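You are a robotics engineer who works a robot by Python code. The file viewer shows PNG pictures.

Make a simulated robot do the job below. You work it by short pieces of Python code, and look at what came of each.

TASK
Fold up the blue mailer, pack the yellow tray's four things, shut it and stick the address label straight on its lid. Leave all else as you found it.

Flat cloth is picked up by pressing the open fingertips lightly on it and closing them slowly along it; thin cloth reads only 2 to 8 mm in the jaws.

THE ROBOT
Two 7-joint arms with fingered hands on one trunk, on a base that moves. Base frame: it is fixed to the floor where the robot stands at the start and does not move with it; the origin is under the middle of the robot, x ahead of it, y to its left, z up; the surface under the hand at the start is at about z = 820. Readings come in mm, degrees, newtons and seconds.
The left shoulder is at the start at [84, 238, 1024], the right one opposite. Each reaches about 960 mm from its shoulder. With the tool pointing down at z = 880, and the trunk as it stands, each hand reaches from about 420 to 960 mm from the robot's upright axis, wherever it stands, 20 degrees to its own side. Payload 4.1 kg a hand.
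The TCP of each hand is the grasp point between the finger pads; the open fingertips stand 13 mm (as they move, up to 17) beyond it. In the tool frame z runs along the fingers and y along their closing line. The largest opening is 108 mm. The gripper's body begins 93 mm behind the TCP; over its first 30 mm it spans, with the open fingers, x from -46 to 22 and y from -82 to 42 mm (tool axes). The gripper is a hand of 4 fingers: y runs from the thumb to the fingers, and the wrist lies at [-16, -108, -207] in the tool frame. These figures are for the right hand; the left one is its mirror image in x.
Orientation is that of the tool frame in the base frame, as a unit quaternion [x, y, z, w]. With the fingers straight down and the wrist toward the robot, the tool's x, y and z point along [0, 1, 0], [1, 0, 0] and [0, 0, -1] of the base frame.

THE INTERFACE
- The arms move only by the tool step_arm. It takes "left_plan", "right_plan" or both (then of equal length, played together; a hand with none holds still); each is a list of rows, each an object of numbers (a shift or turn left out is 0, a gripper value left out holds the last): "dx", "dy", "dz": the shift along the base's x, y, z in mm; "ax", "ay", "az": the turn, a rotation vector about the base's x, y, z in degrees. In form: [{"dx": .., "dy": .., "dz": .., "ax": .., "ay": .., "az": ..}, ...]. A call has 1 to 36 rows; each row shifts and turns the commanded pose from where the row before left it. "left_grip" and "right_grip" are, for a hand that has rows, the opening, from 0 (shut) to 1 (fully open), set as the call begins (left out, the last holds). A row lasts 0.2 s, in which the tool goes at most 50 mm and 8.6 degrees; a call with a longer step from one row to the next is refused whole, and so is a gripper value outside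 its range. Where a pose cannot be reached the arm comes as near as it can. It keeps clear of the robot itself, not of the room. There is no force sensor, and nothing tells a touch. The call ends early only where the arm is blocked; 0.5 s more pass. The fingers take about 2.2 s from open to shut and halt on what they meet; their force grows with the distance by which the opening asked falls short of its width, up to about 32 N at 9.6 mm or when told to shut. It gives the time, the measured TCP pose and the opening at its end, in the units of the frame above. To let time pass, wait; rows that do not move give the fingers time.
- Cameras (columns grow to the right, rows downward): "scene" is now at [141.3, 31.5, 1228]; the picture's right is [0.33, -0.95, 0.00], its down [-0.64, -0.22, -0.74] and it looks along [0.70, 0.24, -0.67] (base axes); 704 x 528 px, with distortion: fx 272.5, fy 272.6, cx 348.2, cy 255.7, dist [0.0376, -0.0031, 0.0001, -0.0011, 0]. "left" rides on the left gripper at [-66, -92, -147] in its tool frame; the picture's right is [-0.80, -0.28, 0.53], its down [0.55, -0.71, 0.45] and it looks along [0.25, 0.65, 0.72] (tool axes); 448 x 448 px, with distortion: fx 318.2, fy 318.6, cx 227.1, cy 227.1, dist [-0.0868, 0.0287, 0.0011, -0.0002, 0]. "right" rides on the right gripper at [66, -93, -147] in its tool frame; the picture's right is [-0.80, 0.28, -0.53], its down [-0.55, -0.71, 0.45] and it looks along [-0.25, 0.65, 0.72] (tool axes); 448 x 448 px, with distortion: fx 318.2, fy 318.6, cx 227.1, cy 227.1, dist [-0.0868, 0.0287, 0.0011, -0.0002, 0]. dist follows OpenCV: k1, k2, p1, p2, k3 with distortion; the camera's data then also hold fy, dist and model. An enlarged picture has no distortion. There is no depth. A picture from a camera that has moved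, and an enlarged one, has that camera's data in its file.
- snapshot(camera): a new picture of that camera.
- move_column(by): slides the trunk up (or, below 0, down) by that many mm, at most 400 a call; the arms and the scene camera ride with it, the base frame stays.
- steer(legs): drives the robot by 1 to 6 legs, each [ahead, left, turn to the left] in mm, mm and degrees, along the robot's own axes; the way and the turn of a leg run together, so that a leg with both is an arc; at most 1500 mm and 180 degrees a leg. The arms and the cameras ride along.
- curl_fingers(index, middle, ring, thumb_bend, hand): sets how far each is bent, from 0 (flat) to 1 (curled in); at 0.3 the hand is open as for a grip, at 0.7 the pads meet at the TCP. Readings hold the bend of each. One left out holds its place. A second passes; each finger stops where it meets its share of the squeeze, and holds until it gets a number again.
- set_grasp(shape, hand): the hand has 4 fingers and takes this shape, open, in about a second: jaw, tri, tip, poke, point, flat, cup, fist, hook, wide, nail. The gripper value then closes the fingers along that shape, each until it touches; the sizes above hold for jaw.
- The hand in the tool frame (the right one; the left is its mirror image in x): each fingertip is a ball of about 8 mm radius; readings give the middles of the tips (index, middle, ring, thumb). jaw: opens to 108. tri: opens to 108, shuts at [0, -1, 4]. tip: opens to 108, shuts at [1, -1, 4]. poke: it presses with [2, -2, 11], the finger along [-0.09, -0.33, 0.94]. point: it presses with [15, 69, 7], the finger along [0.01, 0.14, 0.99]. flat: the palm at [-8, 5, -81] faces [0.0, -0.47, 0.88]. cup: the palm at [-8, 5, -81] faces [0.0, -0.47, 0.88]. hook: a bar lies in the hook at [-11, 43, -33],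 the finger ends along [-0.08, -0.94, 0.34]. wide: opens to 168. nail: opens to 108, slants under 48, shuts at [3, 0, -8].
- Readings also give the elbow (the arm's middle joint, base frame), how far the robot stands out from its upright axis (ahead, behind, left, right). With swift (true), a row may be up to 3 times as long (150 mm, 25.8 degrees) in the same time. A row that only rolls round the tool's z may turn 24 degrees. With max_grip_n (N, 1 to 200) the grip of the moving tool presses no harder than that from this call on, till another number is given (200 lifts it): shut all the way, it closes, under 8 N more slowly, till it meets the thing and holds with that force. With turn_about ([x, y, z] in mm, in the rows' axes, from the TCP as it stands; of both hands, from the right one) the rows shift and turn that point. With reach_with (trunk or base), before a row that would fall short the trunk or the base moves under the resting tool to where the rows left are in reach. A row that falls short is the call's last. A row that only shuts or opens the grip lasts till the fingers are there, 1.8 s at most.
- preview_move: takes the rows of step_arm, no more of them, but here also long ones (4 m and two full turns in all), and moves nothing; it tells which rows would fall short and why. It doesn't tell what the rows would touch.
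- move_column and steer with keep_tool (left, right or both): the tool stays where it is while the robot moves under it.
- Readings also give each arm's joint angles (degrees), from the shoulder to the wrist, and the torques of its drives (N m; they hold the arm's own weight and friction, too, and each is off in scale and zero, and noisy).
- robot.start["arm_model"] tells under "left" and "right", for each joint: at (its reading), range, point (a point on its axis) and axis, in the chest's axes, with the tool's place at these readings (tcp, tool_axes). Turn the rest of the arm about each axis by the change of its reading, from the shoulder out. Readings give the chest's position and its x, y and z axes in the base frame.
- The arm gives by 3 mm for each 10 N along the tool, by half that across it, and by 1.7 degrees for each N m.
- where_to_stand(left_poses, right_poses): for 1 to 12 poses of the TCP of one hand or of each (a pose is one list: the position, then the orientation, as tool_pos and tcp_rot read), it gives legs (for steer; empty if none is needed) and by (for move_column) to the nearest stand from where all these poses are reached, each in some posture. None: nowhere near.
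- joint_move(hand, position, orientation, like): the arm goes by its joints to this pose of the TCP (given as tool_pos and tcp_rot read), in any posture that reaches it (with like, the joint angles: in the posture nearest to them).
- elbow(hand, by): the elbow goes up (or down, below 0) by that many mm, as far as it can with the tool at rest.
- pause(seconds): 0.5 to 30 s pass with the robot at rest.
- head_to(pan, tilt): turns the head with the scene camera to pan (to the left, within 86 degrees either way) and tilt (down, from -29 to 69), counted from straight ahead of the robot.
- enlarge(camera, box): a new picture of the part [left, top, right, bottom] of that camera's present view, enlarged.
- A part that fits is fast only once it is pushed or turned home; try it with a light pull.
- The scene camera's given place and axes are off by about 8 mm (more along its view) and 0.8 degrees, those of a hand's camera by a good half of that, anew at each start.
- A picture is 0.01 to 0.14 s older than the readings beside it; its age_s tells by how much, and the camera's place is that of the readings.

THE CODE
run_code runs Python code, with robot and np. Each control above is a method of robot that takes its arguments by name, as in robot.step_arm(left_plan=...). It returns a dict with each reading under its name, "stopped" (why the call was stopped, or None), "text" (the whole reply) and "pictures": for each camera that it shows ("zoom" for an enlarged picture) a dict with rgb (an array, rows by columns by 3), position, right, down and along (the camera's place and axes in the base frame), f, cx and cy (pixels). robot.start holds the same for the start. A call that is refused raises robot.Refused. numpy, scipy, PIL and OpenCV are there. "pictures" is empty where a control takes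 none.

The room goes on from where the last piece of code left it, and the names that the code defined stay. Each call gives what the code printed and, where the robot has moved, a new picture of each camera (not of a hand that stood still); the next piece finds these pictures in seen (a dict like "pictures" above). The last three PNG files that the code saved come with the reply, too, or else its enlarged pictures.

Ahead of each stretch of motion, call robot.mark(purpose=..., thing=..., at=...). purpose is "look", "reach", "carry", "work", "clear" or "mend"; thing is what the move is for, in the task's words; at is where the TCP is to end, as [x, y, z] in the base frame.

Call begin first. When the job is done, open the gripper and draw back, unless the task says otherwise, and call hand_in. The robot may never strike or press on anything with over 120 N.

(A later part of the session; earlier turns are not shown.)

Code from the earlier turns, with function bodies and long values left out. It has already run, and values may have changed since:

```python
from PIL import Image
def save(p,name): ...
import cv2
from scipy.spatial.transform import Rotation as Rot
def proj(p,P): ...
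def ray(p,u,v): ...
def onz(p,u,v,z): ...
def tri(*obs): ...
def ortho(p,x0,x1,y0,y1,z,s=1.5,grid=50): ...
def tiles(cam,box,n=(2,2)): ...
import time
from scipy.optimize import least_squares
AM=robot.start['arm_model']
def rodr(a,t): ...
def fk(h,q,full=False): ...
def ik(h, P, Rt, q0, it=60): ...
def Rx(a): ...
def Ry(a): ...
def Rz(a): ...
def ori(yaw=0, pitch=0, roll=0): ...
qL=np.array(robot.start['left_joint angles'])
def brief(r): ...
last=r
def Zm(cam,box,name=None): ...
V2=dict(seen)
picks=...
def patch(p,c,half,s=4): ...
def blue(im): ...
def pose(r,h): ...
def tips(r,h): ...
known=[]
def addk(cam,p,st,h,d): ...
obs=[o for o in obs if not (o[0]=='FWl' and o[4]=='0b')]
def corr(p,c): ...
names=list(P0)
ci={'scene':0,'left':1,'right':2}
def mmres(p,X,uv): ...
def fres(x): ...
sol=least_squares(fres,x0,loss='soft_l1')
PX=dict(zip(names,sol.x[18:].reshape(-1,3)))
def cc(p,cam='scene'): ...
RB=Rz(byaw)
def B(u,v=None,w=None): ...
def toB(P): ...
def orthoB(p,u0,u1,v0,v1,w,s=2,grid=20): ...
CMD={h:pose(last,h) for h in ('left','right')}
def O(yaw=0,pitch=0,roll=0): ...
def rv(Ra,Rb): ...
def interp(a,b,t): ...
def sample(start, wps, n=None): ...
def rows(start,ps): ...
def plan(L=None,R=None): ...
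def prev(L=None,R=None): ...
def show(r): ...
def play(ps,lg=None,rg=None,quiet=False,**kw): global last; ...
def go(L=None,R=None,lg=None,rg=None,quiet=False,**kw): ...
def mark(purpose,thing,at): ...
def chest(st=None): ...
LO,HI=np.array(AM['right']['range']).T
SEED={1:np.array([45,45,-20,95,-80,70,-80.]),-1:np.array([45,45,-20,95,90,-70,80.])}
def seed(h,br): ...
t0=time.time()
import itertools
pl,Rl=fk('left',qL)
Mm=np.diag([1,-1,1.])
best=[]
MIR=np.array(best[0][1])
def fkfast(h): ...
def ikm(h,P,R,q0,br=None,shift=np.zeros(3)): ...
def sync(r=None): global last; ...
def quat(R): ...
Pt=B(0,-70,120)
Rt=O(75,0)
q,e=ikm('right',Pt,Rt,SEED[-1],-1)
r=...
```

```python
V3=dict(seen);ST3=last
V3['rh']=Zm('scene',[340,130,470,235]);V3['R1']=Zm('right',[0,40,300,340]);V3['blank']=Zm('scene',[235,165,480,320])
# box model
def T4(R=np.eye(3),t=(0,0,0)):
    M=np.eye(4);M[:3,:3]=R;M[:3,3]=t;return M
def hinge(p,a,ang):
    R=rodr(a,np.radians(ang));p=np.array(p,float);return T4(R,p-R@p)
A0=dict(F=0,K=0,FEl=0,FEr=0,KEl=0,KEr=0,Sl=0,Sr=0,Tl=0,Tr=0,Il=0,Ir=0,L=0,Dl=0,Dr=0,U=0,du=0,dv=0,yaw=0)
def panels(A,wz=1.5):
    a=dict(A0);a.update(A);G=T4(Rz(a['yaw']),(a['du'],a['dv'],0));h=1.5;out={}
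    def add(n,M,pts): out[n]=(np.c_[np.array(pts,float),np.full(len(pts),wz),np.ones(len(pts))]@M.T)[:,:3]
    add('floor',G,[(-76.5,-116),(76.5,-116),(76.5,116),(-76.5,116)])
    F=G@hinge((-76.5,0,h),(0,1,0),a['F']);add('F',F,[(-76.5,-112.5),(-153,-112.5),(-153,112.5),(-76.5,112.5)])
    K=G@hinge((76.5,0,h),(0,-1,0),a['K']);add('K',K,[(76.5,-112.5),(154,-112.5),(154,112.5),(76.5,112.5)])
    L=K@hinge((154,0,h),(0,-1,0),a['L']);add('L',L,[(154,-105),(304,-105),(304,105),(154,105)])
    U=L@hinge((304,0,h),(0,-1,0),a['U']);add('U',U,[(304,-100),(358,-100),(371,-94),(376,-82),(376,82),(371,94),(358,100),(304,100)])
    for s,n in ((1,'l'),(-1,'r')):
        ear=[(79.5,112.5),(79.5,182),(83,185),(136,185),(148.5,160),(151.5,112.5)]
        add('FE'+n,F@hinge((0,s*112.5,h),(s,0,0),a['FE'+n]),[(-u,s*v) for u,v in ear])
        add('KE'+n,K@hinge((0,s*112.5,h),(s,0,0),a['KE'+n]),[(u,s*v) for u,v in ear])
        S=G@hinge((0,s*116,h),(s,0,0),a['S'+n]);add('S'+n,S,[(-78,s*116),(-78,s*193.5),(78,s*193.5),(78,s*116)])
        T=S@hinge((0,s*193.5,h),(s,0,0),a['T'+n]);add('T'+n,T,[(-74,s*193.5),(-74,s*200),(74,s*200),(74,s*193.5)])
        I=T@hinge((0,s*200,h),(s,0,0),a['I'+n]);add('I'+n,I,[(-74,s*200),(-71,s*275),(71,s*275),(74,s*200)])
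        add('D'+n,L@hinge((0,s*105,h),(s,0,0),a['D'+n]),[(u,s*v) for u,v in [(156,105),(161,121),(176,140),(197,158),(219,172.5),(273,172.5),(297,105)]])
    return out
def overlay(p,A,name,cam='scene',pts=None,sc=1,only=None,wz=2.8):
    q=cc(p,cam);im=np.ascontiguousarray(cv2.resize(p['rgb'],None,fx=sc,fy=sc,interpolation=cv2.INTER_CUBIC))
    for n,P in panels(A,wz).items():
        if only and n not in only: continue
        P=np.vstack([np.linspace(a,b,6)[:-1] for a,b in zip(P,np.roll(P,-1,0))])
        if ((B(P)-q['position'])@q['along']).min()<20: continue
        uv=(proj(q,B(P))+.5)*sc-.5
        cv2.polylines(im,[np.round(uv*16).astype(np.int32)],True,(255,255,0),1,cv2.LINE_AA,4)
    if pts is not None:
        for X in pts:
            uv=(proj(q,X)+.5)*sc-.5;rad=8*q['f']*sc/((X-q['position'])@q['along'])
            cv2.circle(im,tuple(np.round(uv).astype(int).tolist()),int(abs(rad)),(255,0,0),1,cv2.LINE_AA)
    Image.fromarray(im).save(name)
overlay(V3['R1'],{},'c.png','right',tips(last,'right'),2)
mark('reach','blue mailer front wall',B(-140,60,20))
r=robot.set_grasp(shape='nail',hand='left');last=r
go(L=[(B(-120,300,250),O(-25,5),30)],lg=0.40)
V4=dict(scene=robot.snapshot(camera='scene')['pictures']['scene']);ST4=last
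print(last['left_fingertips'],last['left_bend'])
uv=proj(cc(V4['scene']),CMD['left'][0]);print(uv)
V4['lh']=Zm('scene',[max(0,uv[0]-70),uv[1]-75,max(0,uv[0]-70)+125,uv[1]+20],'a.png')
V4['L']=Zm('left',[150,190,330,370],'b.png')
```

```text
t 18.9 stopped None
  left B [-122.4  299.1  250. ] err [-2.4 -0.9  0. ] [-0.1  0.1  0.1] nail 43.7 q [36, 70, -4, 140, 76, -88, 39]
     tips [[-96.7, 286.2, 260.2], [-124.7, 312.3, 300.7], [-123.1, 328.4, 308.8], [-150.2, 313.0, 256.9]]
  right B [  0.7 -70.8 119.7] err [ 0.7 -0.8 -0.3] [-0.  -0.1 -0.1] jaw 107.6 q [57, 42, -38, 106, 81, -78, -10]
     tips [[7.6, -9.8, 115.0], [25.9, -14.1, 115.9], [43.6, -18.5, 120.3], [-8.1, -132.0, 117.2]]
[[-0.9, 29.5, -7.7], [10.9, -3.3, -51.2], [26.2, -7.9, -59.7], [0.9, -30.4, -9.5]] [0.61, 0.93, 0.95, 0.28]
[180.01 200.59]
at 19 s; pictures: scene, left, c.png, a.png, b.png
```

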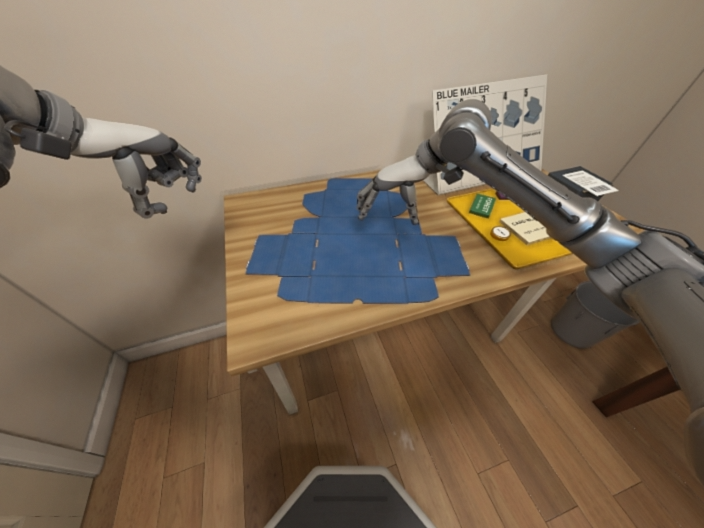

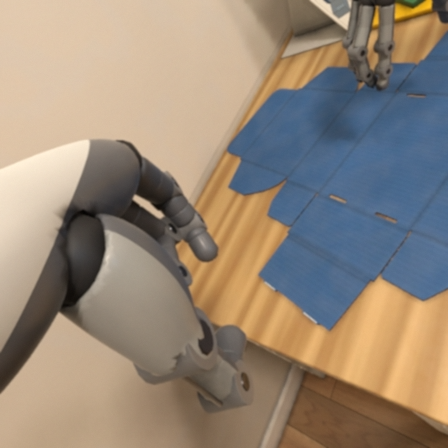

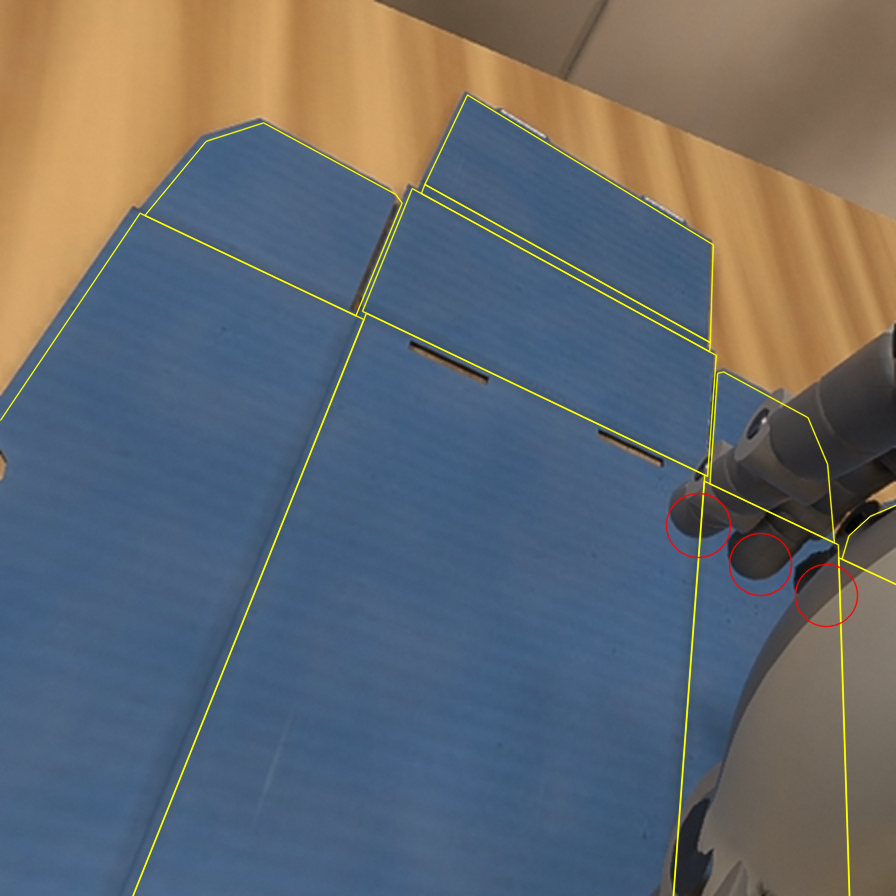

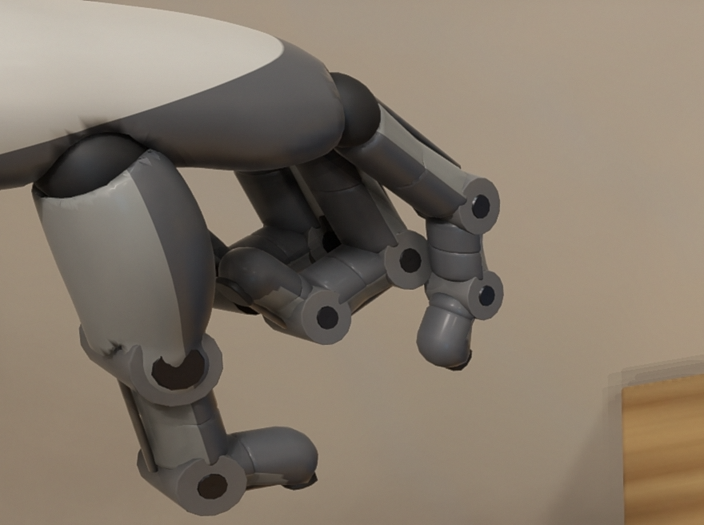

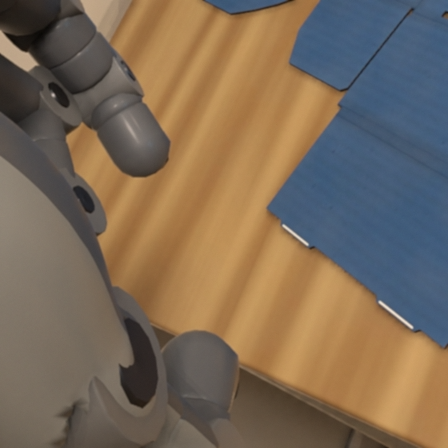

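```python
V4['L1']=Zm('left',[220,40,448,340]);
def addviews(views,rng=10):
    for n,(k,u,v) in picks.items():
        c=PX[n];hw=20 if n[0]=='s' else 12
        T,ok=patch(cc(V2[k]),c,hw);T=blue(T)
        for cam,p,nm in views:
            q=cc(p,cam)
            if (c-q['position'])@q['along']<50: continue
            im,ok2=patch(q,c,hw+rng)
            res=cv2.matchTemplate(blue(im),T,cv2.TM_SQDIFF)/T.size
            i,j=np.unravel_index(res.argmin(),res.shape)
            if res[i,j]<0.015 and ok2[i:i+T.shape[0],j:j+T.shape[1]].all() and 0<i<res.shape[0]-1 and 0<j<res.shape[1]-1 and (n[0]!='s' or res[i,j]<0.5*np.median(res)):
                d=np.array([i/4-rng,j/4-rng,0]);obs.append((n,cam,p,proj(q,c+d),nm)); print(n,nm,d[:2],end=' | ')
addviews([('scene',V3['blank'],'3b'),('right',V3['R1'],'3R1'),('right',V3['right'],'3R'),('left',V4['L1'],'4L1'),('left',V3['left'],'3L')])
addk('right',V3['R1'],ST3,'right',{0:(350,254),1:(380,275)})
addk('scene',V4['lh'],ST4,'left',{3:(291,455),0:(444,341)})
addk('left',V4['L'],ST4,'left',{0:(136,143),3:(200,367)})
sol=least_squares(fres,sol.x,loss='soft_l1')
C=sol.x[:18].reshape(3,6);print('\n',C,np.sqrt(np.mean(sol.fun**2)))
PX=dict(zip(names,sol.x[18:].reshape(-1,3)))
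print(np.mean([toB(PX[k]) for k in ('sRB','sLB','sRF','sLF','ROf','ROb','LOf','LOb')],0))
for cam,p,uv,T in known: print(cam,mmres(corr(p,C[ci[cam]]),T,uv),end=';')
print()
import collections
E=collections.defaultdict(list)
for n,cam,p,uv,nm in obs: E[nm].append(mmres(cc(p,cam),PX[n],uv))
for k,v in E.items(): print(k,len(v),np.mean(v,0),np.std(v,0))
def ontool(p,st,h,uv,x,cam='scene'):
    P,R=pose(st,h);o,d=ray(cc(p,cam),*uv);o=R.T@(o-P);d=R.T@d;return o+d*(x-o[0])/d[0]
for n,uv,x in [('th tip',(291,455),0.9),('th nail',(317,479),0.9),('th nail back',(285,488),0.9),('th IP',(212,487),-9),('th MCP',(178,372),-14),('th base',(95,170),-5),('ix tip',(444,341),-1),('ix nail',(462,371),-1),('ix DIP',(487,295),-10),('ix PIP',(481,207),-12),('ix MCP',(345,108),-8),('mid DIP',(328,317),2),('mid PIP',(410,260),2)]:
    print(n,ontool(V4['lh'],ST4,'left',uv,x))
save(V3['rh'],'a.png')
uv=proj(cc(V4['scene']),tips(ST4,'left')[3]);V4['th']=Zm('scene',[uv[0]-45,uv[1]-45,uv[0]+45,uv[1]+25],'b.png')
```

```text
RIf 3b [0.5 0.5] | RIb 3b [-0.5   0.75] | ROf 3b [0.5  0.25] | ROb 3b [-0.5   0.75] | ROb 4L1 [ 0.   -0.25] | sRB 3b [0. 0.] | sRB 4L1 [ 1.5  -2.75] | sRF 3b [0. 0.] | sRF 3R [-3.25  0.75] | FWr 3b [0.5  0.25] | RFE1 3b [0.25 0.5 ] | RFE2 3b [0.25 0.5 ] | LIf 3b [ 0.25 -0.25] | LIf 3R1 [-1.75  1.  ] | LIf 3R [-1.5  0. ] | LIb 3b [-0.5  -0.25] | LIb 3R1 [-2.   1.5] | LIb 3R [-3.25  0.5 ] | LIb 4L1 [ 1.75 -3.75] | LIb 3L [ 0.75 -2.25] | LOf 3b [ 0.25 -0.25] | LOf 3R1 [-1.75  0.75] | LOf 3R [-1.75  0.  ] | LOf 4L1 [ 2.5  -3.25] | LOb 3b [-0.5  -0.25] | LOb 3R1 [-2.    1.25] | LOb 3R [-3.    0.25] | LOb 4L1 [ 1.75 -3.75] | sLB 3b [-0.25  0.25] | sLB 3R1 [-1.75  1.5 ] | sLB 3R [-2.    1.75] | sLB 4L1 [ 2.  -2.5] | sLF 3b [-0.25  0.25] | sLF 3R1 [-2.   1.5] | sLF 3R [-2.   1.5] | sLF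 4L1 [ 2.  -2.5] | LFE1 3b [ 0.   -0.25] | LFE1 3R1 [-2.25  1.  ] | LFE1 3R [-2.25  0.25] | LFE1 4L1 [ 2.25 -2.75] | LFE2 3b [ 0.   -0.25] | LFE2 3R1 [-2.5  1. ] | LFE2 3R [-2.25  1.  ] | FWl 3b [0.   0.25] | FWl 3R1 [-2.    0.25] | FWl 3R [-2.  -0.5] | lidL 3b [-0.5  -0.25] | lidL 4L1 [ 2.   -4.25] | lidR 3R [0.75 0.25] | lidR 4L1 [-0.25 -2.25] | dRf 4L1 [-0.5 -1.5] | dRb 4L1 [ 3.25 -1.5 ] | dLf 3b [-0.5  -0.25] | dLf 4L1 [ 1.75 -4.5 ] | dLf 3L [ 0.25 -2.5 ] | dLb 3b [-0.25 -0.5 ] | dLb 4L1 [ 3.25 -4.75] | dLb 3L [ 2.75 -2.75] | LBE 3b [-0.25 -0.25] | LBE 4L1 [ 2.   -3.75] | LBE 3L [ 1.25 -2.25] | tL 3b [-0.5  -0.25] | tL 4L1 [ 2. -5.] | tL 3L [ 0.   -2.25] | tR 3R [1.5  0.25] | tR 4L1 [ 0.5  -2.25] | 
 [[-5.22  4.38  2.78 -0.11 -0.07  0.12]
 [ 0.63 -2.74  1.8  -0.12 -0.46 -0.17]
 [ 5.15  4.51  3.72  0.16  0.03 -0.44]] 0.7920935863021352
[-0.01 -0.29  2.77]
scene [-4.27 -0.53];scene [-3.08 -0.06];scene [-1.04  0.66];scene [ 2.05 -0.15];scene [0.29 0.14];scene [0.39 0.24];scene [-1.92 -0.26];scene [-0.93 -2.12];scene [-1.37 -0.6 ];scene [-0.64  0.52];scene [-2.53 -0.56];scene [-1.33  0.13];scene [1.86 0.66];scene [0.65 0.55];left [-1.   -0.72];left [ 0.02 -0.5 ];left [ 1.15 -0.19];right [-2.61  1.37];right [-2.05  0.77];scene [-2.67  0.79];scene [1.31 0.93];left [2.05 2.36];left [0.71 3.39];
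2a 9 [-0.15  0.12] [0.19 0.16]
0a 5 [ 0.03 -0.02] [0.08 0.19]
1b 27 [-0.1  -0.01] [0.18 0.16]
0L1 7 [-0.29 -2.85] [0.71 0.37]
2R1 9 [-0.21 -0.02] [0.29 0.14]
0mid 4 [0.02 0.03] [0.07 0.11]
0b 5 [-0.05 -0.19] [0.14 0.18]
2b 9 [ 0.13 -0.  ] [0.16 0.17]
0d 7 [-0.04 -0.03] [0.17 0.13]
2L1 6 [ 0.3  -0.68] [0.16 0.39]
2c 10 [0.16 0.13] [0.27 0.22]
0c 8 [-0.01  0.1 ] [0.18 0.07]
0L2 2 [-0.1  -1.69] [0.15 0.01]
3b 23 [ 0.15 -0.06] [0.18 0.18]
4L1 17 [0.17 0.85] [0.84 0.72]
3R 12 [ 0.35 -0.2 ] [0.46 0.32]
3R1 9 [0.04 0.14] [0.22 0.21]
3L 5 [-0.75  0.81] [0.51 0.58]
th tip [  0.9  -28.3   -8.65]
th nail [  0.9  -26.31   2.1 ]
th nail back [  0.9  -35.2   -1.82]
th IP [ -9.   -54.32 -21.62]
th MCP [-14.   -45.11 -54.57]
th base [ -5.   -28.53 -99.52]
ix tip [-1.   28.8  -9.15]
ix nail [-1.   28.95  2.32]
ix DIP [-10.    43.58 -18.5 ]
ix PIP [-12.    54.35 -42.76]
ix MCP [ -8.    34.1  -83.52]
mid DIP [  2.     3.52 -34.12]
mid PIP [  2.    34.08 -33.76]
at 19 s; pictures: a.png, b.png
```

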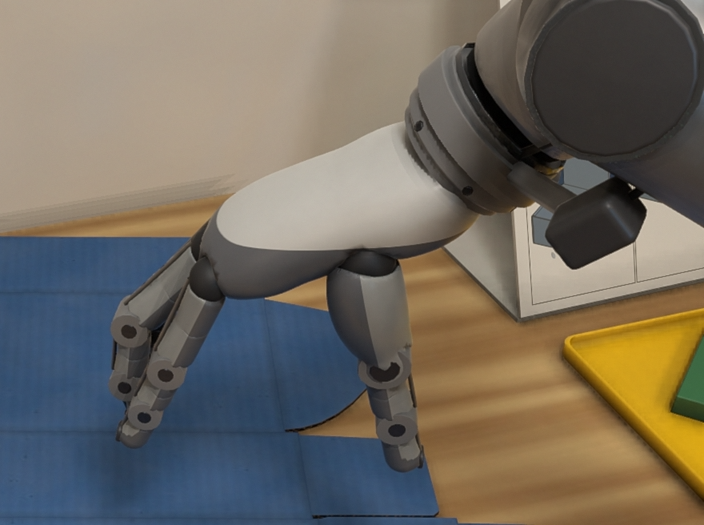

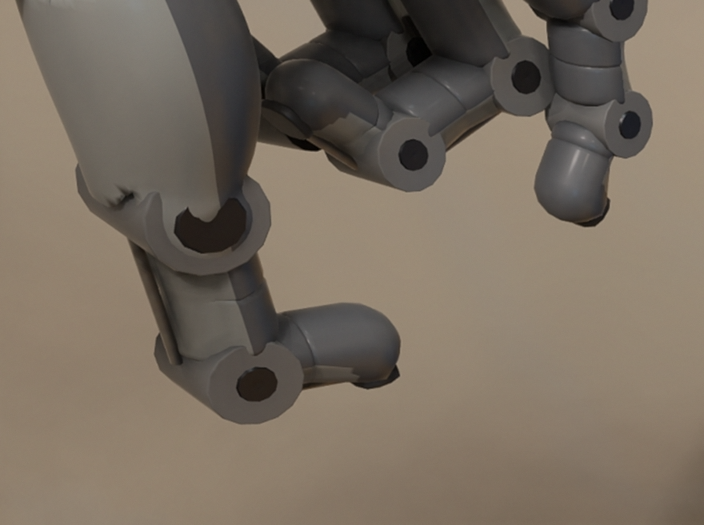

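```python
def at(X,R,pt,sp): return (np.asarray(X,float)-R@np.asarray(pt,float),R,sp)
def ftip(h,i): return np.array(last[h+'_fingertips'][i],float)
thN=ftip('left',3)
RL=O(0,18)
Lw=[at(B(-178,70,70),RL,thN,40),at(B(-172,45,22),RL,thN,20)]
Rw=[(B(30,-40,30),O(80,1),25),(B(30,-40,16),O(80,1),8),(B(30,-40,12),O(80,1),3)]
print(prev(L=Lw,R=Rw))
tq0=last['right_joint torques']
mark('reach','blue mailer front wall',Lw[-1][0])
go(L=Lw,R=Rw);print(last['right_fingertips'],tq0,last['right_joint torques'])
def zoomat(cam,X,half,name=None,asp=None):
    p=robot.snapshot(camera=cam)['pictures'][cam];uv=proj(cc(p,cam),X);H,W=p['rgb'].shape[:2]
    hx=half;hy=half*H/W
    l=np.clip(uv[0]-hx,0,W-2*hx);t=np.clip(uv[1]-hy,0,H-2*hy)
    return Zm(cam,[l,t,l+2*hx,t+2*hy],name)
p=zoomat('scene',B(-120,30,20),70,'a.png');p2=zoomat('left',tips(last,'left')[3],70,'b.png')
```

```text
(11, 'left hand would fall short: row 2, 3, 4, 5, 6, 7, 8 (row 2: joint 4, 6 at its end (1 is at the shoulder); short by 34.0 mm and 3.0 degrees; another posture of the arm reaches the last pose; with reach_with the robot looks for a place from which the rows are in reach)\nleft fingertips at the last pose, as now bent (base frame): [[363.0, 562.0, 860.0], [320.0, 579.0, 890.0], [316.0, 596.0, 898.0], [307.0, 571.0, 842.0]]\nright fingertips at the last pose, as now bent (base frame): [[508.0, 525.0, 829.0], [527.0, 520.0, 829.0], [544.0, 515.0, 833.0], [488.0, 403.0, 829.0]]')
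t 20.3 stopped None
  left B [-125.6  271.3  226.3] err [ 14.5 227.2 203.9] [  2.2  11.3 -21.7] nail 44.4 q [37, 42, 2, 144, 61, -116, 36]
     tips [[-99.5, 259.9, 237.3], [-130.0, 284.8, 276.8], [-129.5, 301.0, 284.7], [-154.3, 283.8, 232.3]]
  right B [  9.7 -61.6  91.7] err [-20.3 -21.6  79.7] [-0.7  0.5 -3.2] jaw 107.6 q [56, 40, -39, 103, 80, -77, -14]
     tips [[14.6, -0.4, 87.2], [33.1, -4.2, 88.0], [50.9, -8.0, 92.2], [2.9, -123.0, 89.0]]
[[9.2, 60.7, 4.7], [-9.6, 61.3, 3.8], [-27.8, 61.7, -0.5], [-7.5, -61.3, 2.5]] [29.75, 6.52, 8.6, 2.21, -0.78, 0.76, 0.0] [30.13, 6.11, 8.42, 2.03, -0.67, 0.62, 0.0]
at 20 s; pictures: scene, right, left, a.png, b.png
```

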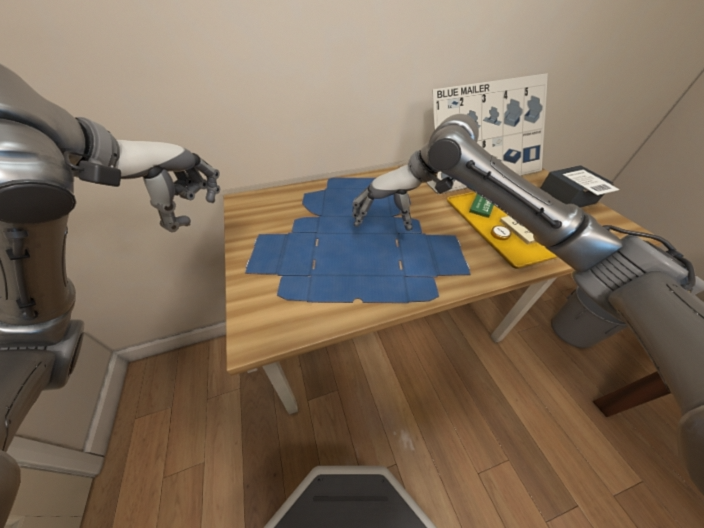

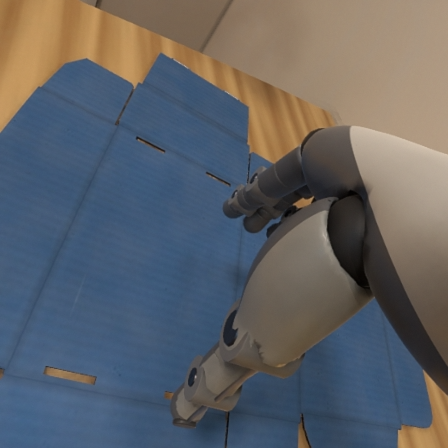

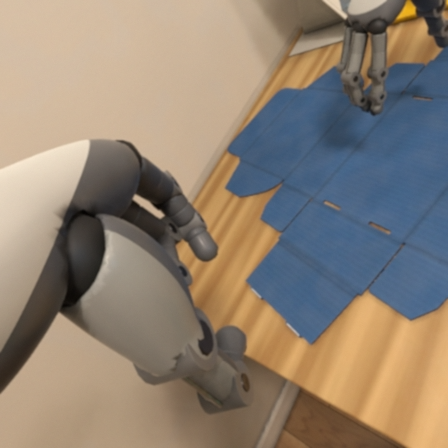

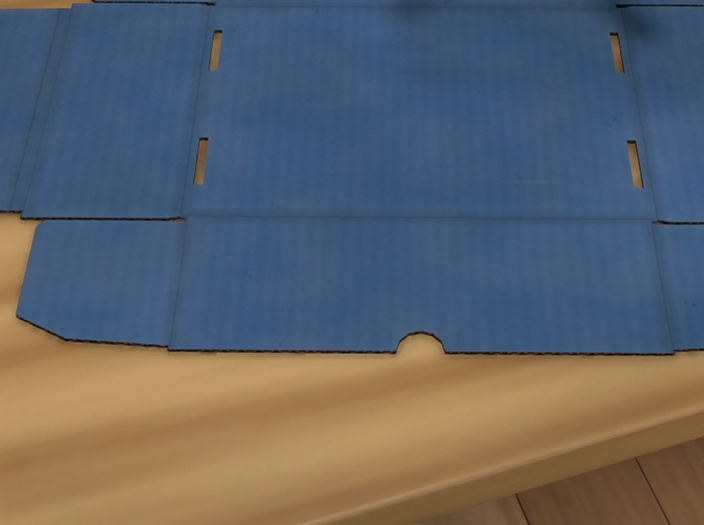

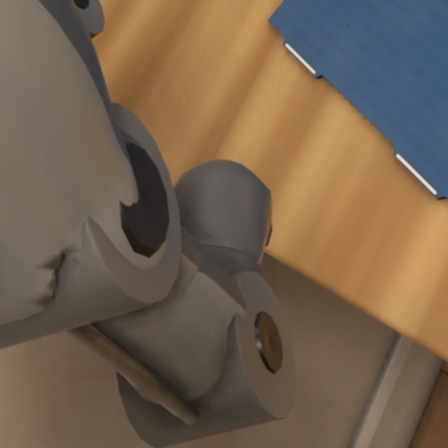

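```python
print(last['text'][:600]);print(last['left_elbow'])
sync()
def go(L=None,R=None,lg=None,rg=None,quiet=False,**kw):
    n,t=prev(L,R)
    if not t.startswith('every row'): raise RuntimeError(t)
    return play(plan(L,R),lg,rg,quiet,**kw)
for dz in (0,60,120):
  for X,R in [(B(-172,45,10),O(0,18)),(B(-172,45,10),O(-15,18)),(B(-120,45,70),O(0,18)),(B(-60,45,70),O(0,18))]:
    w=at(X,R,thN,1);q,e=ikm('left',w[0],R,SEED[-1],-1,shift=np.array([0,0,dz]));print(dz,q.round(),round(e,1))
Lw=[(B(-100,150,110),O(-25,10),40),at(B(-165,60,55),O(-8,18),thN,30),at(B(-172,45,22),RL,thN,20)]
print(prev(L=Lw,R=Rw))
```

```text
clock: 20.3
left_tool_pos: [382.5, 791.7, 1046.3]
left_tcp_rot: [0.86, 0.508, 0.029, 0.049]
left_gripper_width: 44.4
left_shape: nail
left_bend: [0.61, 0.93, 0.95, 0.29]
left_fingertips: [[-0.9, 29.5, -7.7], [10.9, -3.3, -51.2], [26.2, -7.9, -59.7], [0.9, -30.4, -9.5]]
left_joint angles: [37.2, 41.6, 2.3, 144.4, 60.7, -115.5, 35.9]
left_joint torques: [16.38, 9.26, 3.57, 0.17, -0.82, 0.72, 0.02]
left_elbow: [209.6, 1023.7, 939.8]
left hand out of reach, approached as far as the arm can: row 2 (row 2: joint 4, 6 at its end (1 is at the shoulder); short by 36.0 mm and 3.0 degrees)
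right_tool_pos
[209.6, 1023.7, 939.8]
0 [ 13.   5. -50. 127. -30. -95.  44.] 0.0
0 [ 18.  16. -53. 132. -15. -89.  44.] 0.0
0 [  57.   35.  -76.  132.    7. -105.   93.] 0.0
0 [ 55.  33. -69. 122.   8. -97.  85.] 0.0
60 [ 10.  10. -54. 121. -31. -86.  52.] 0.0
60 [ 16.  21. -58. 126. -18. -79.  52.] 0.0
60 [ 23.  11. -50. 121. -21. -94.  52.] 0.0
60 [ 32.  17. -51. 114. -12. -90.  60.] 0.0
120 [ 13.  18. -61. 114. -31. -81.  67.] 0.0
120 [  9.  19. -56. 117. -23. -68.  51.] 0.0
120 [ 17.  12. -51. 115. -25. -84.  55.] 0.0
120 [ 31.  20. -57. 108. -14. -83.  68.] 0.0
(10, 'every row is in reach\nleft fingertips at the last pose, as now bent (base frame): [[366.0, 562.0, 861.0], [323.0, 578.0, 892.0], [318.0, 596.0, 899.0], [310.0, 571.0, 844.0]]\nright fingertips at the last pose, as now bent (base frame): [[508.0, 526.0, 829.0], [527.0, 521.0, 829.0], [544.0, 516.0, 833.0], [487.0, 404.0, 828.0]]')
at 20 s; pictures: scene
```

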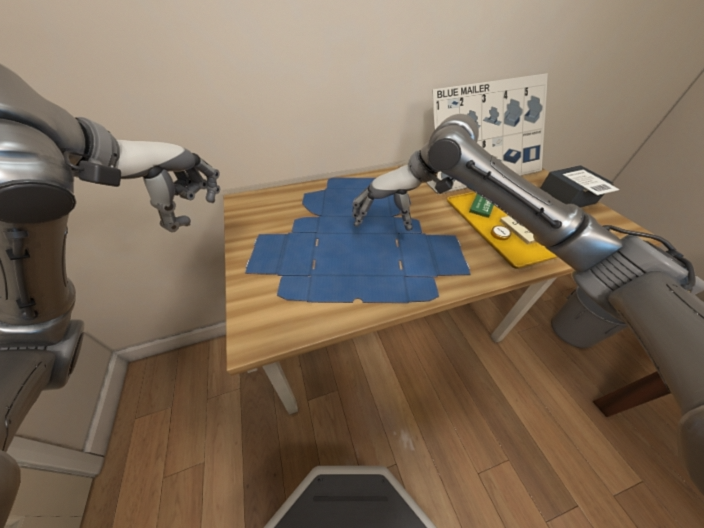

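```python
def play(ps,lg=None,rg=None,quiet=False,**kw):
    global last
    n=len(next(iter(ps.values())))
    for i in range(0,n,36):
        a={h+'_plan':rows(CMD[h],p[i:i+36]) for h,p in ps.items()}
        if lg is not None: a['left_grip']=float(lg)
        if rg is not None: a['right_grip']=float(rg)
        r=robot.step_arm(**a,**kw); last=r
        for h,p in ps.items(): CMD[h]=p[min(i+35,n-1)]
        extra=[l for l in r['text'].split('\n') if l.split(':')[0] not in r]
        if extra: print('NOTE',extra)
        if r['stopped'] or 'out of reach' in r['text']:
            show(r); raise RuntimeError('stopped: '+str(r['stopped']))
    if not quiet: show(r); print('  elbows',toB(r['left_elbow']).round(),toB(r['right_elbow']).round())
    return r
mark('reach','blue mailer front wall',Lw[-1][0])
r=robot.move_column(by=80,keep_tool='both');sync(r);show(r)
go(L=[(B(-100,150,110),O(-25,10),40),at(B(-165,60,55),O(-8,18),thN,30),at(B(-172,45,22),RL,thN,20)],R=[(B(30,-40,30),O(80,1),25),(B(30,-40,19),O(80,1),6)])
print(last['right_fingertips'],last['right_joint torques'])
p=zoomat('scene',B(-70,0,20),70,'a.png');overlay(p,{},'a.png',pts=np.vstack([tips(last,'left'),tips(last,'right')]))
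p2=zoomat('left',tips(last,'left')[3],70,'b.png');overlay(p2,{},'b.png','left',pts=tips(last,'left')[3:])
```

```text
t 21.2 stopped None
  left B [-125.6  270.7  225.7] err [0. 0. 0.] [0. 0. 0.] nail 44.4 q [36, 40, 2, 144, 59, -115, 35]
     tips [[-99.5, 259.2, 236.6], [-129.9, 284.0, 276.2], [-129.3, 300.3, 284.2], [-154.3, 283.1, 231.8]]
  right B [ 10.  -61.3  90.3] err [0. 0. 0.] [0. 0. 0.] jaw 107.6 q [55, 39, -39, 102, 80, -76, -15]
     tips [[15.0, -0.1, 85.7], [33.4, -3.9, 86.5], [51.3, -7.7, 90.8], [3.1, -122.7, 87.7]]
t 24.3 stopped None
  left B [-140.1   45.7   24.8] err [0.1 1.6 2.4] [-0.1 -0.   0. ] nail 44.4 q [21, 13, -56, 129, -25, -101, 55]
     tips [[-114.4, 44.9, 41.2], [-159.1, 56.7, 72.4], [-166.1, 72.0, 79.1], [-171.9, 46.6, 24.4]]
  right B [ 30.5 -40.3  19.5] err [ 0.5 -0.3  0.5] [ 0.2 -0.2 -0.1] jaw 107.7 q [53, 34, -43, 93, 77, -71, -25]
     tips [[32.2, 21.1, 16.0], [50.8, 18.4, 17.0], [68.7, 15.5, 21.4], [27.2, -101.9, 15.8]]
  elbows [-418.  303.  -21.] [-240. -368.  165.]
[[9.2, 60.7, 4.7], [-9.6, 61.3, 3.8], [-27.8, 61.7, -0.5], [-7.5, -61.3, 2.5]] [31.27, 5.42, 8.1, 3.15, -0.67, 0.72, 0.07]
at 24 s; pictures: scene, right, left, a.png, b.png
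```

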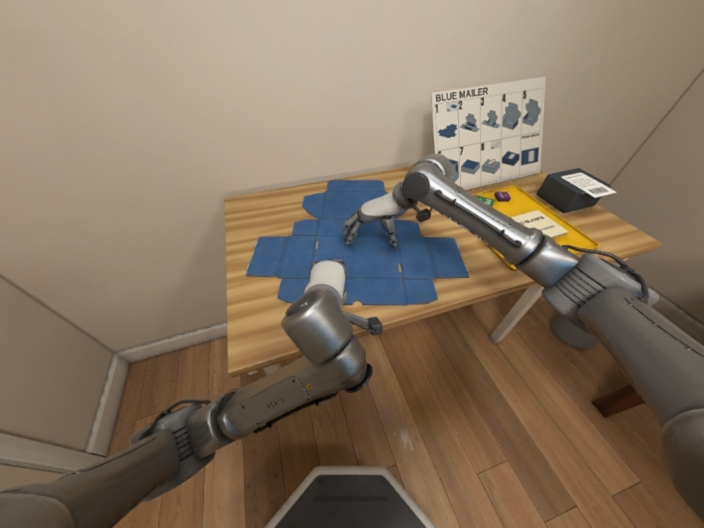

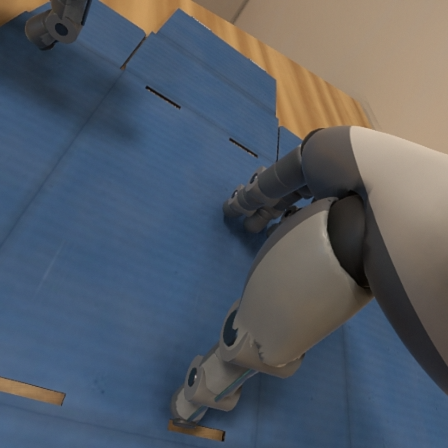

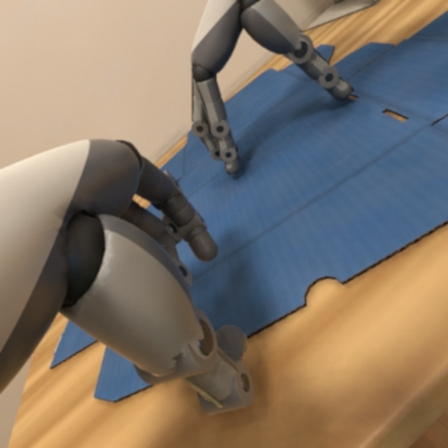

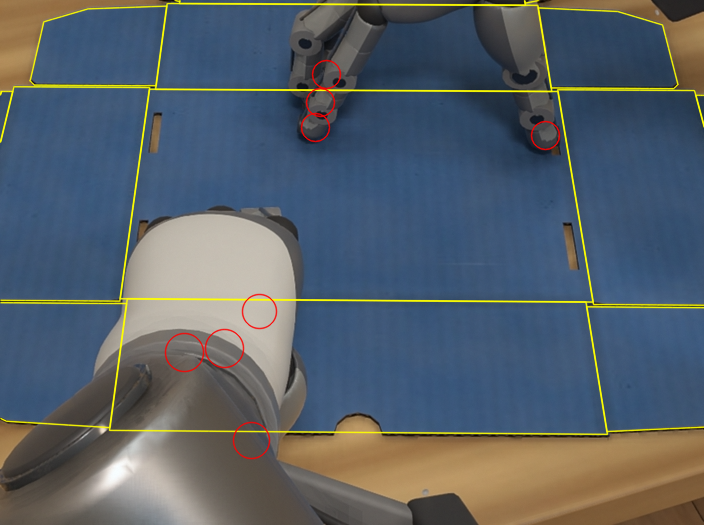

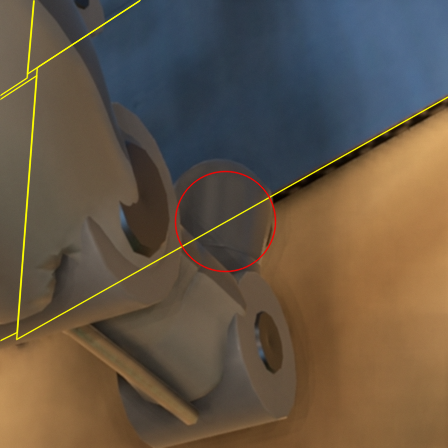

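```python
print(toB(chest()[0]))
CMD['left']=(CMD['left'][0]+RB@[0.1,1.6,2.4],CMD['left'][1])
mark('reach','blue mailer front wall',at(B(-164,45,9),RL,thN,1)[0])
tq=last['left_joint torques']
go(L=[at(B(-166,45,13),RL,thN,6),at(B(-165,45,9.0),RL,thN,2)],R=[(B(30,-40,11.5),O(80,1),3)])
print(last['right_fingertips'],last['right_joint torques']);print(last['left_fingertips'],tq,last['left_joint torques'])
p=zoomat('right',tips(last,'left')[3],38,'a.png');overlay(p,{},'b.png','right',pts=tips(last,'left')[3:],sc=1.5)
Image.fromarray(cv2.resize(p['rgb'],None,fx=2,fy=2,interpolation=cv2.INTER_CUBIC)).save('a.png')
```

```text
[-637.42    7.3   326.  ]
t 25.7 stopped None
  left B [-133.1   43.1    9.8] err [ 0.  -1.   0.4] [-0.1 -0.   0. ] nail 44.0 q [20, 13, -56, 127, -25, -98, 56]
     tips [[-107.4, 42.3, 26.2], [-152.1, 54.1, 57.4], [-159.1, 69.4, 64.1], [-165.0, 44.0, 9.4]]
  right B [ 29.3 -40.2  15. ] err [-0.7 -0.2  3.5] [ 0.3 -0.4 -0.1] jaw 107.7 q [52, 34, -43, 93, 77, -71, -26]
     tips [[30.9, 21.3, 11.7], [49.5, 18.6, 12.7], [67.5, 15.7, 17.1], [26.0, -101.8, 11.1]]
  elbows [-423.  306.  -24.] [-240. -368.  163.]
[[9.2, 60.7, 4.7], [-9.6, 61.3, 3.8], [-27.8, 61.7, -0.5], [-7.5, -61.3, 2.5]] [27.87, 5.53, 7.06, 2.67, -0.53, 0.38, -0.03]
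[[-0.9, 29.5, -7.7], [10.9, -3.3, -51.2], [26.2, -7.9, -59.7], [0.9, -30.4, -9.5]] [11.65, -2.47, 2.55, 6.81, -1.48, 0.81, 0.05] [11.09, -2.65, 2.4, 6.25, -0.72, 0.5, -0.03]
at 26 s; pictures: scene, right, left, b.png, a.png
```

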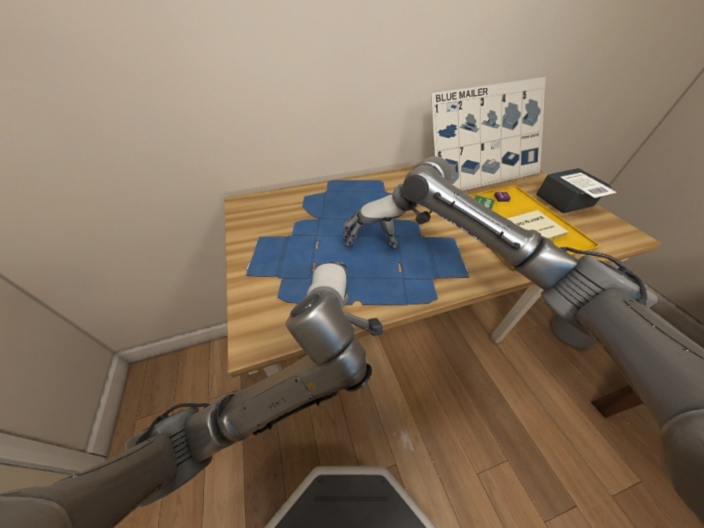

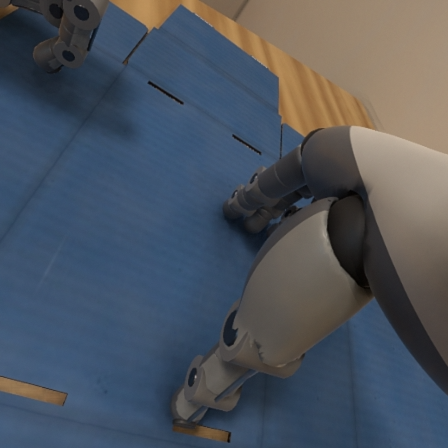

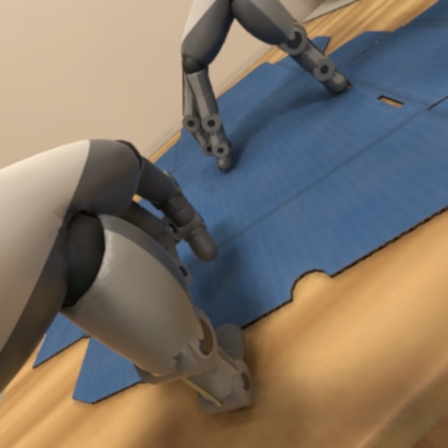

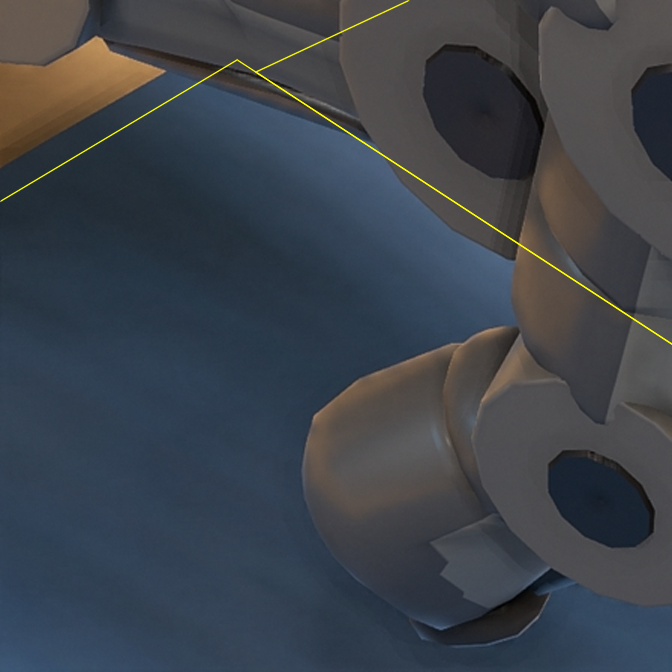

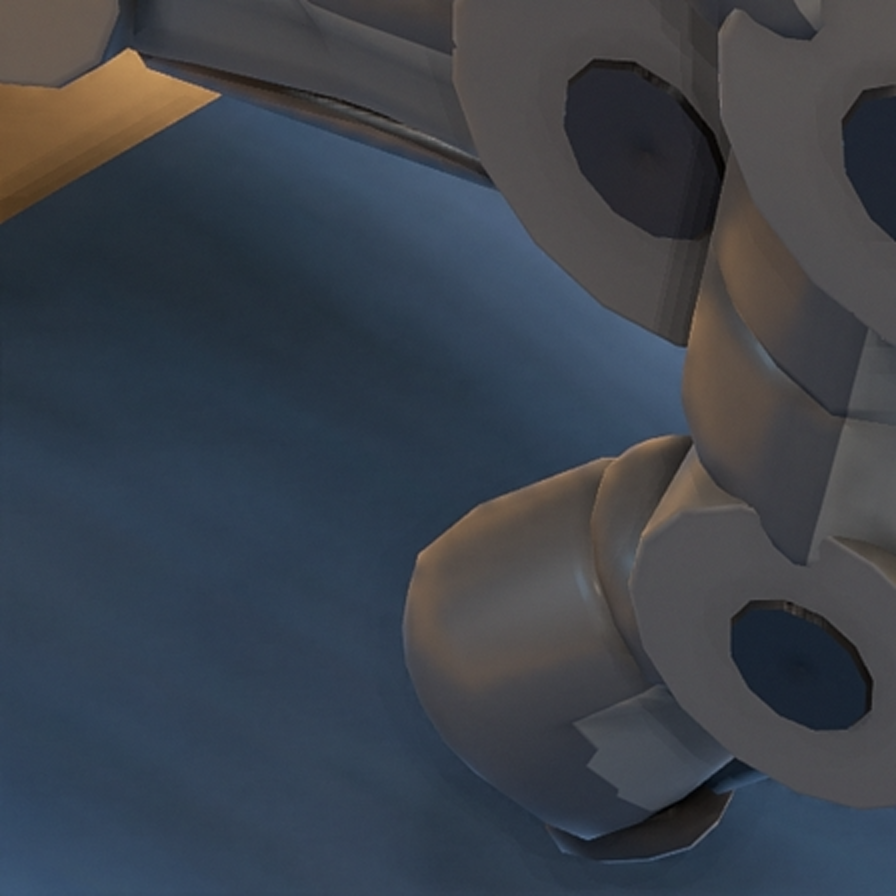

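```python
mark('work','blue mailer front wall',at(B(-156.5,45,8),RL,thN,1)[0])
go(L=[at(B(-163,45,8.0),RL,thN,1.5),at(B(-156.5,45,8.0),RL,thN,2)])
print(last['left_fingertips'],last['left_joint torques'])
p2=zoomat('left',tips(last,'left')[3],45,'b.png');overlay(p2,{},'b.png','left',pts=tips(last,'left')[3:],sc=1.5)
p=zoomat('scene',B(-120,-80,0),59,'a.png');overlay(p,{},'a.png')
```

```text
t 27.2 stopped None
  left B [-126.6   43.2   10. ] err [-1.9 -0.9  1.6] [-0.1  0.3  0. ] nail 45.7 q [21, 14, -56, 126, -24, -98, 56]
     tips [[-100.8, 42.3, 26.3], [-145.3, 54.2, 57.7], [-152.3, 69.5, 64.4], [-160.4, 45.1, 8.7]]
  right B [ 29.3 -40.4  15.2] err [-0.7 -0.4  3.7] [ 0.3 -0.4 -0.1] jaw 107.0 q [52, 34, -43, 93, 77, -71, -26]
     tips [[31.0, 21.1, 11.9], [49.6, 18.4, 12.9], [67.5, 15.5, 17.3], [26.0, -102.0, 11.3]]
  elbows [-414.  304.  -20.] [-239. -369.  160.]
[[-0.9, 29.5, -7.7], [10.9, -3.3, -51.2], [26.2, -7.9, -59.7], [2.0, -32.6, -9.0]] [10.97, -0.61, 3.45, 3.88, -0.98, 0.76, -0.03]
at 27 s; pictures: scene, left, b.png, a.png
```

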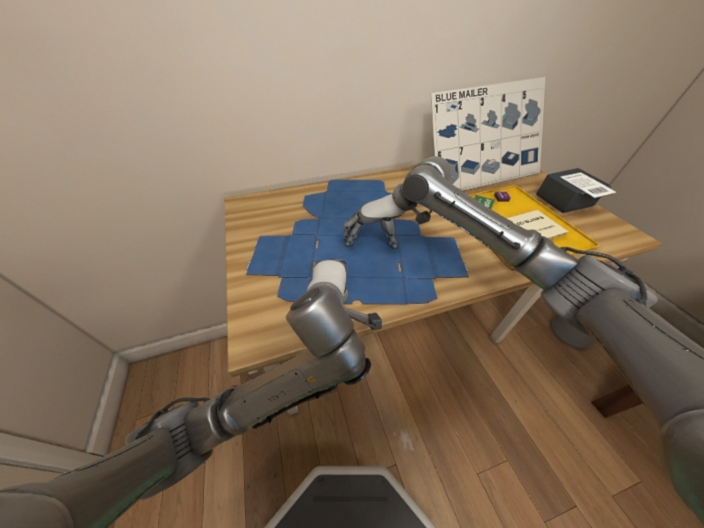

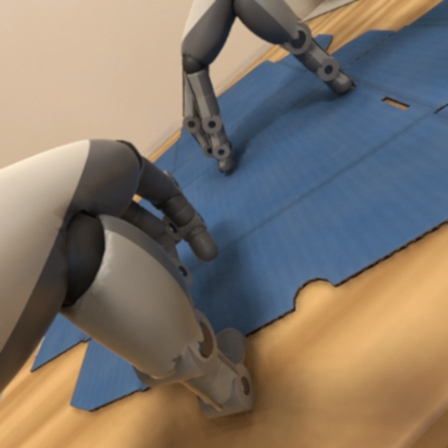

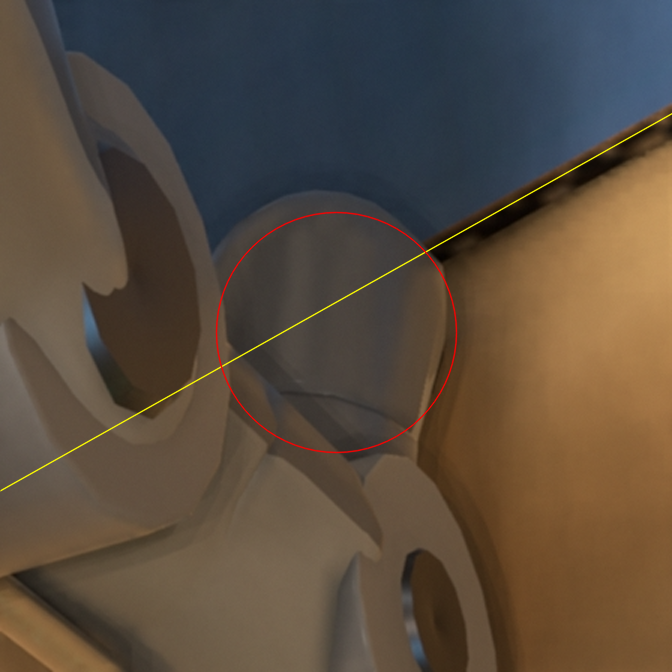

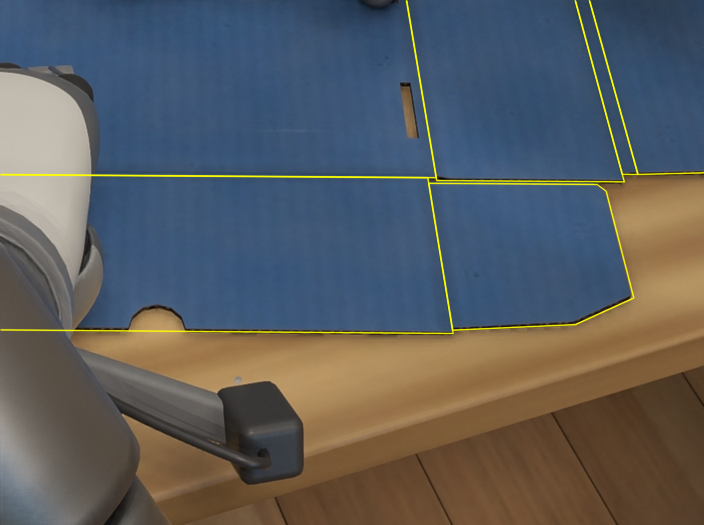

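```python
def arcF(a,r,v=45): return B(-76.5-r*np.cos(np.radians(a))-6.5,v,1.5+r*np.sin(np.radians(a))+8)
W=[at(arcF(a,74.3),RL,thN,sp) for a,sp in [(2,2),(6,3),(12,5),(20,6),(30,7),(40,7)]]
mark('work','blue mailer front wall',W[-1][0])
go(L=W);print(last['left_fingertips'])
p=zoomat('scene',B(-80,-60,20),70,'a.png');overlay(p,dict(F=40),'b.png')
```

```text
t 29.9 stopped None
  left B [-107.9   44.4   57.3] err [ 0.2  0.3 -0.3] [ 0.1 -0.2 -0. ] nail 43.5 q [26, 11, -51, 128, -20, -103, 52]
     tips [[-82.3, 43.5, 73.8], [-127.0, 55.3, 104.9], [-134.0, 70.6, 111.6], [-139.3, 45.3, 56.1]]
  right B [ 29.9 -40.6  15.1] err [-0.1 -0.6  3.6] [ 0.4 -0.4 -0.2] jaw 103.2 q [52, 34, -43, 93, 77, -71, -25]
     tips [[31.6, 20.8, 11.9], [50.2, 18.1, 12.9], [68.2, 15.1, 17.3], [26.5, -100.1, 11.1]]
  elbows [-380.  286.   -5.] [-238. -371.  165.]
[[-0.9, 29.5, -7.7], [10.9, -3.3, -51.2], [26.2, -7.9, -59.7], [0.8, -30.2, -8.6]]
at 30 s; pictures: scene, right, left, a.png, b.png
```

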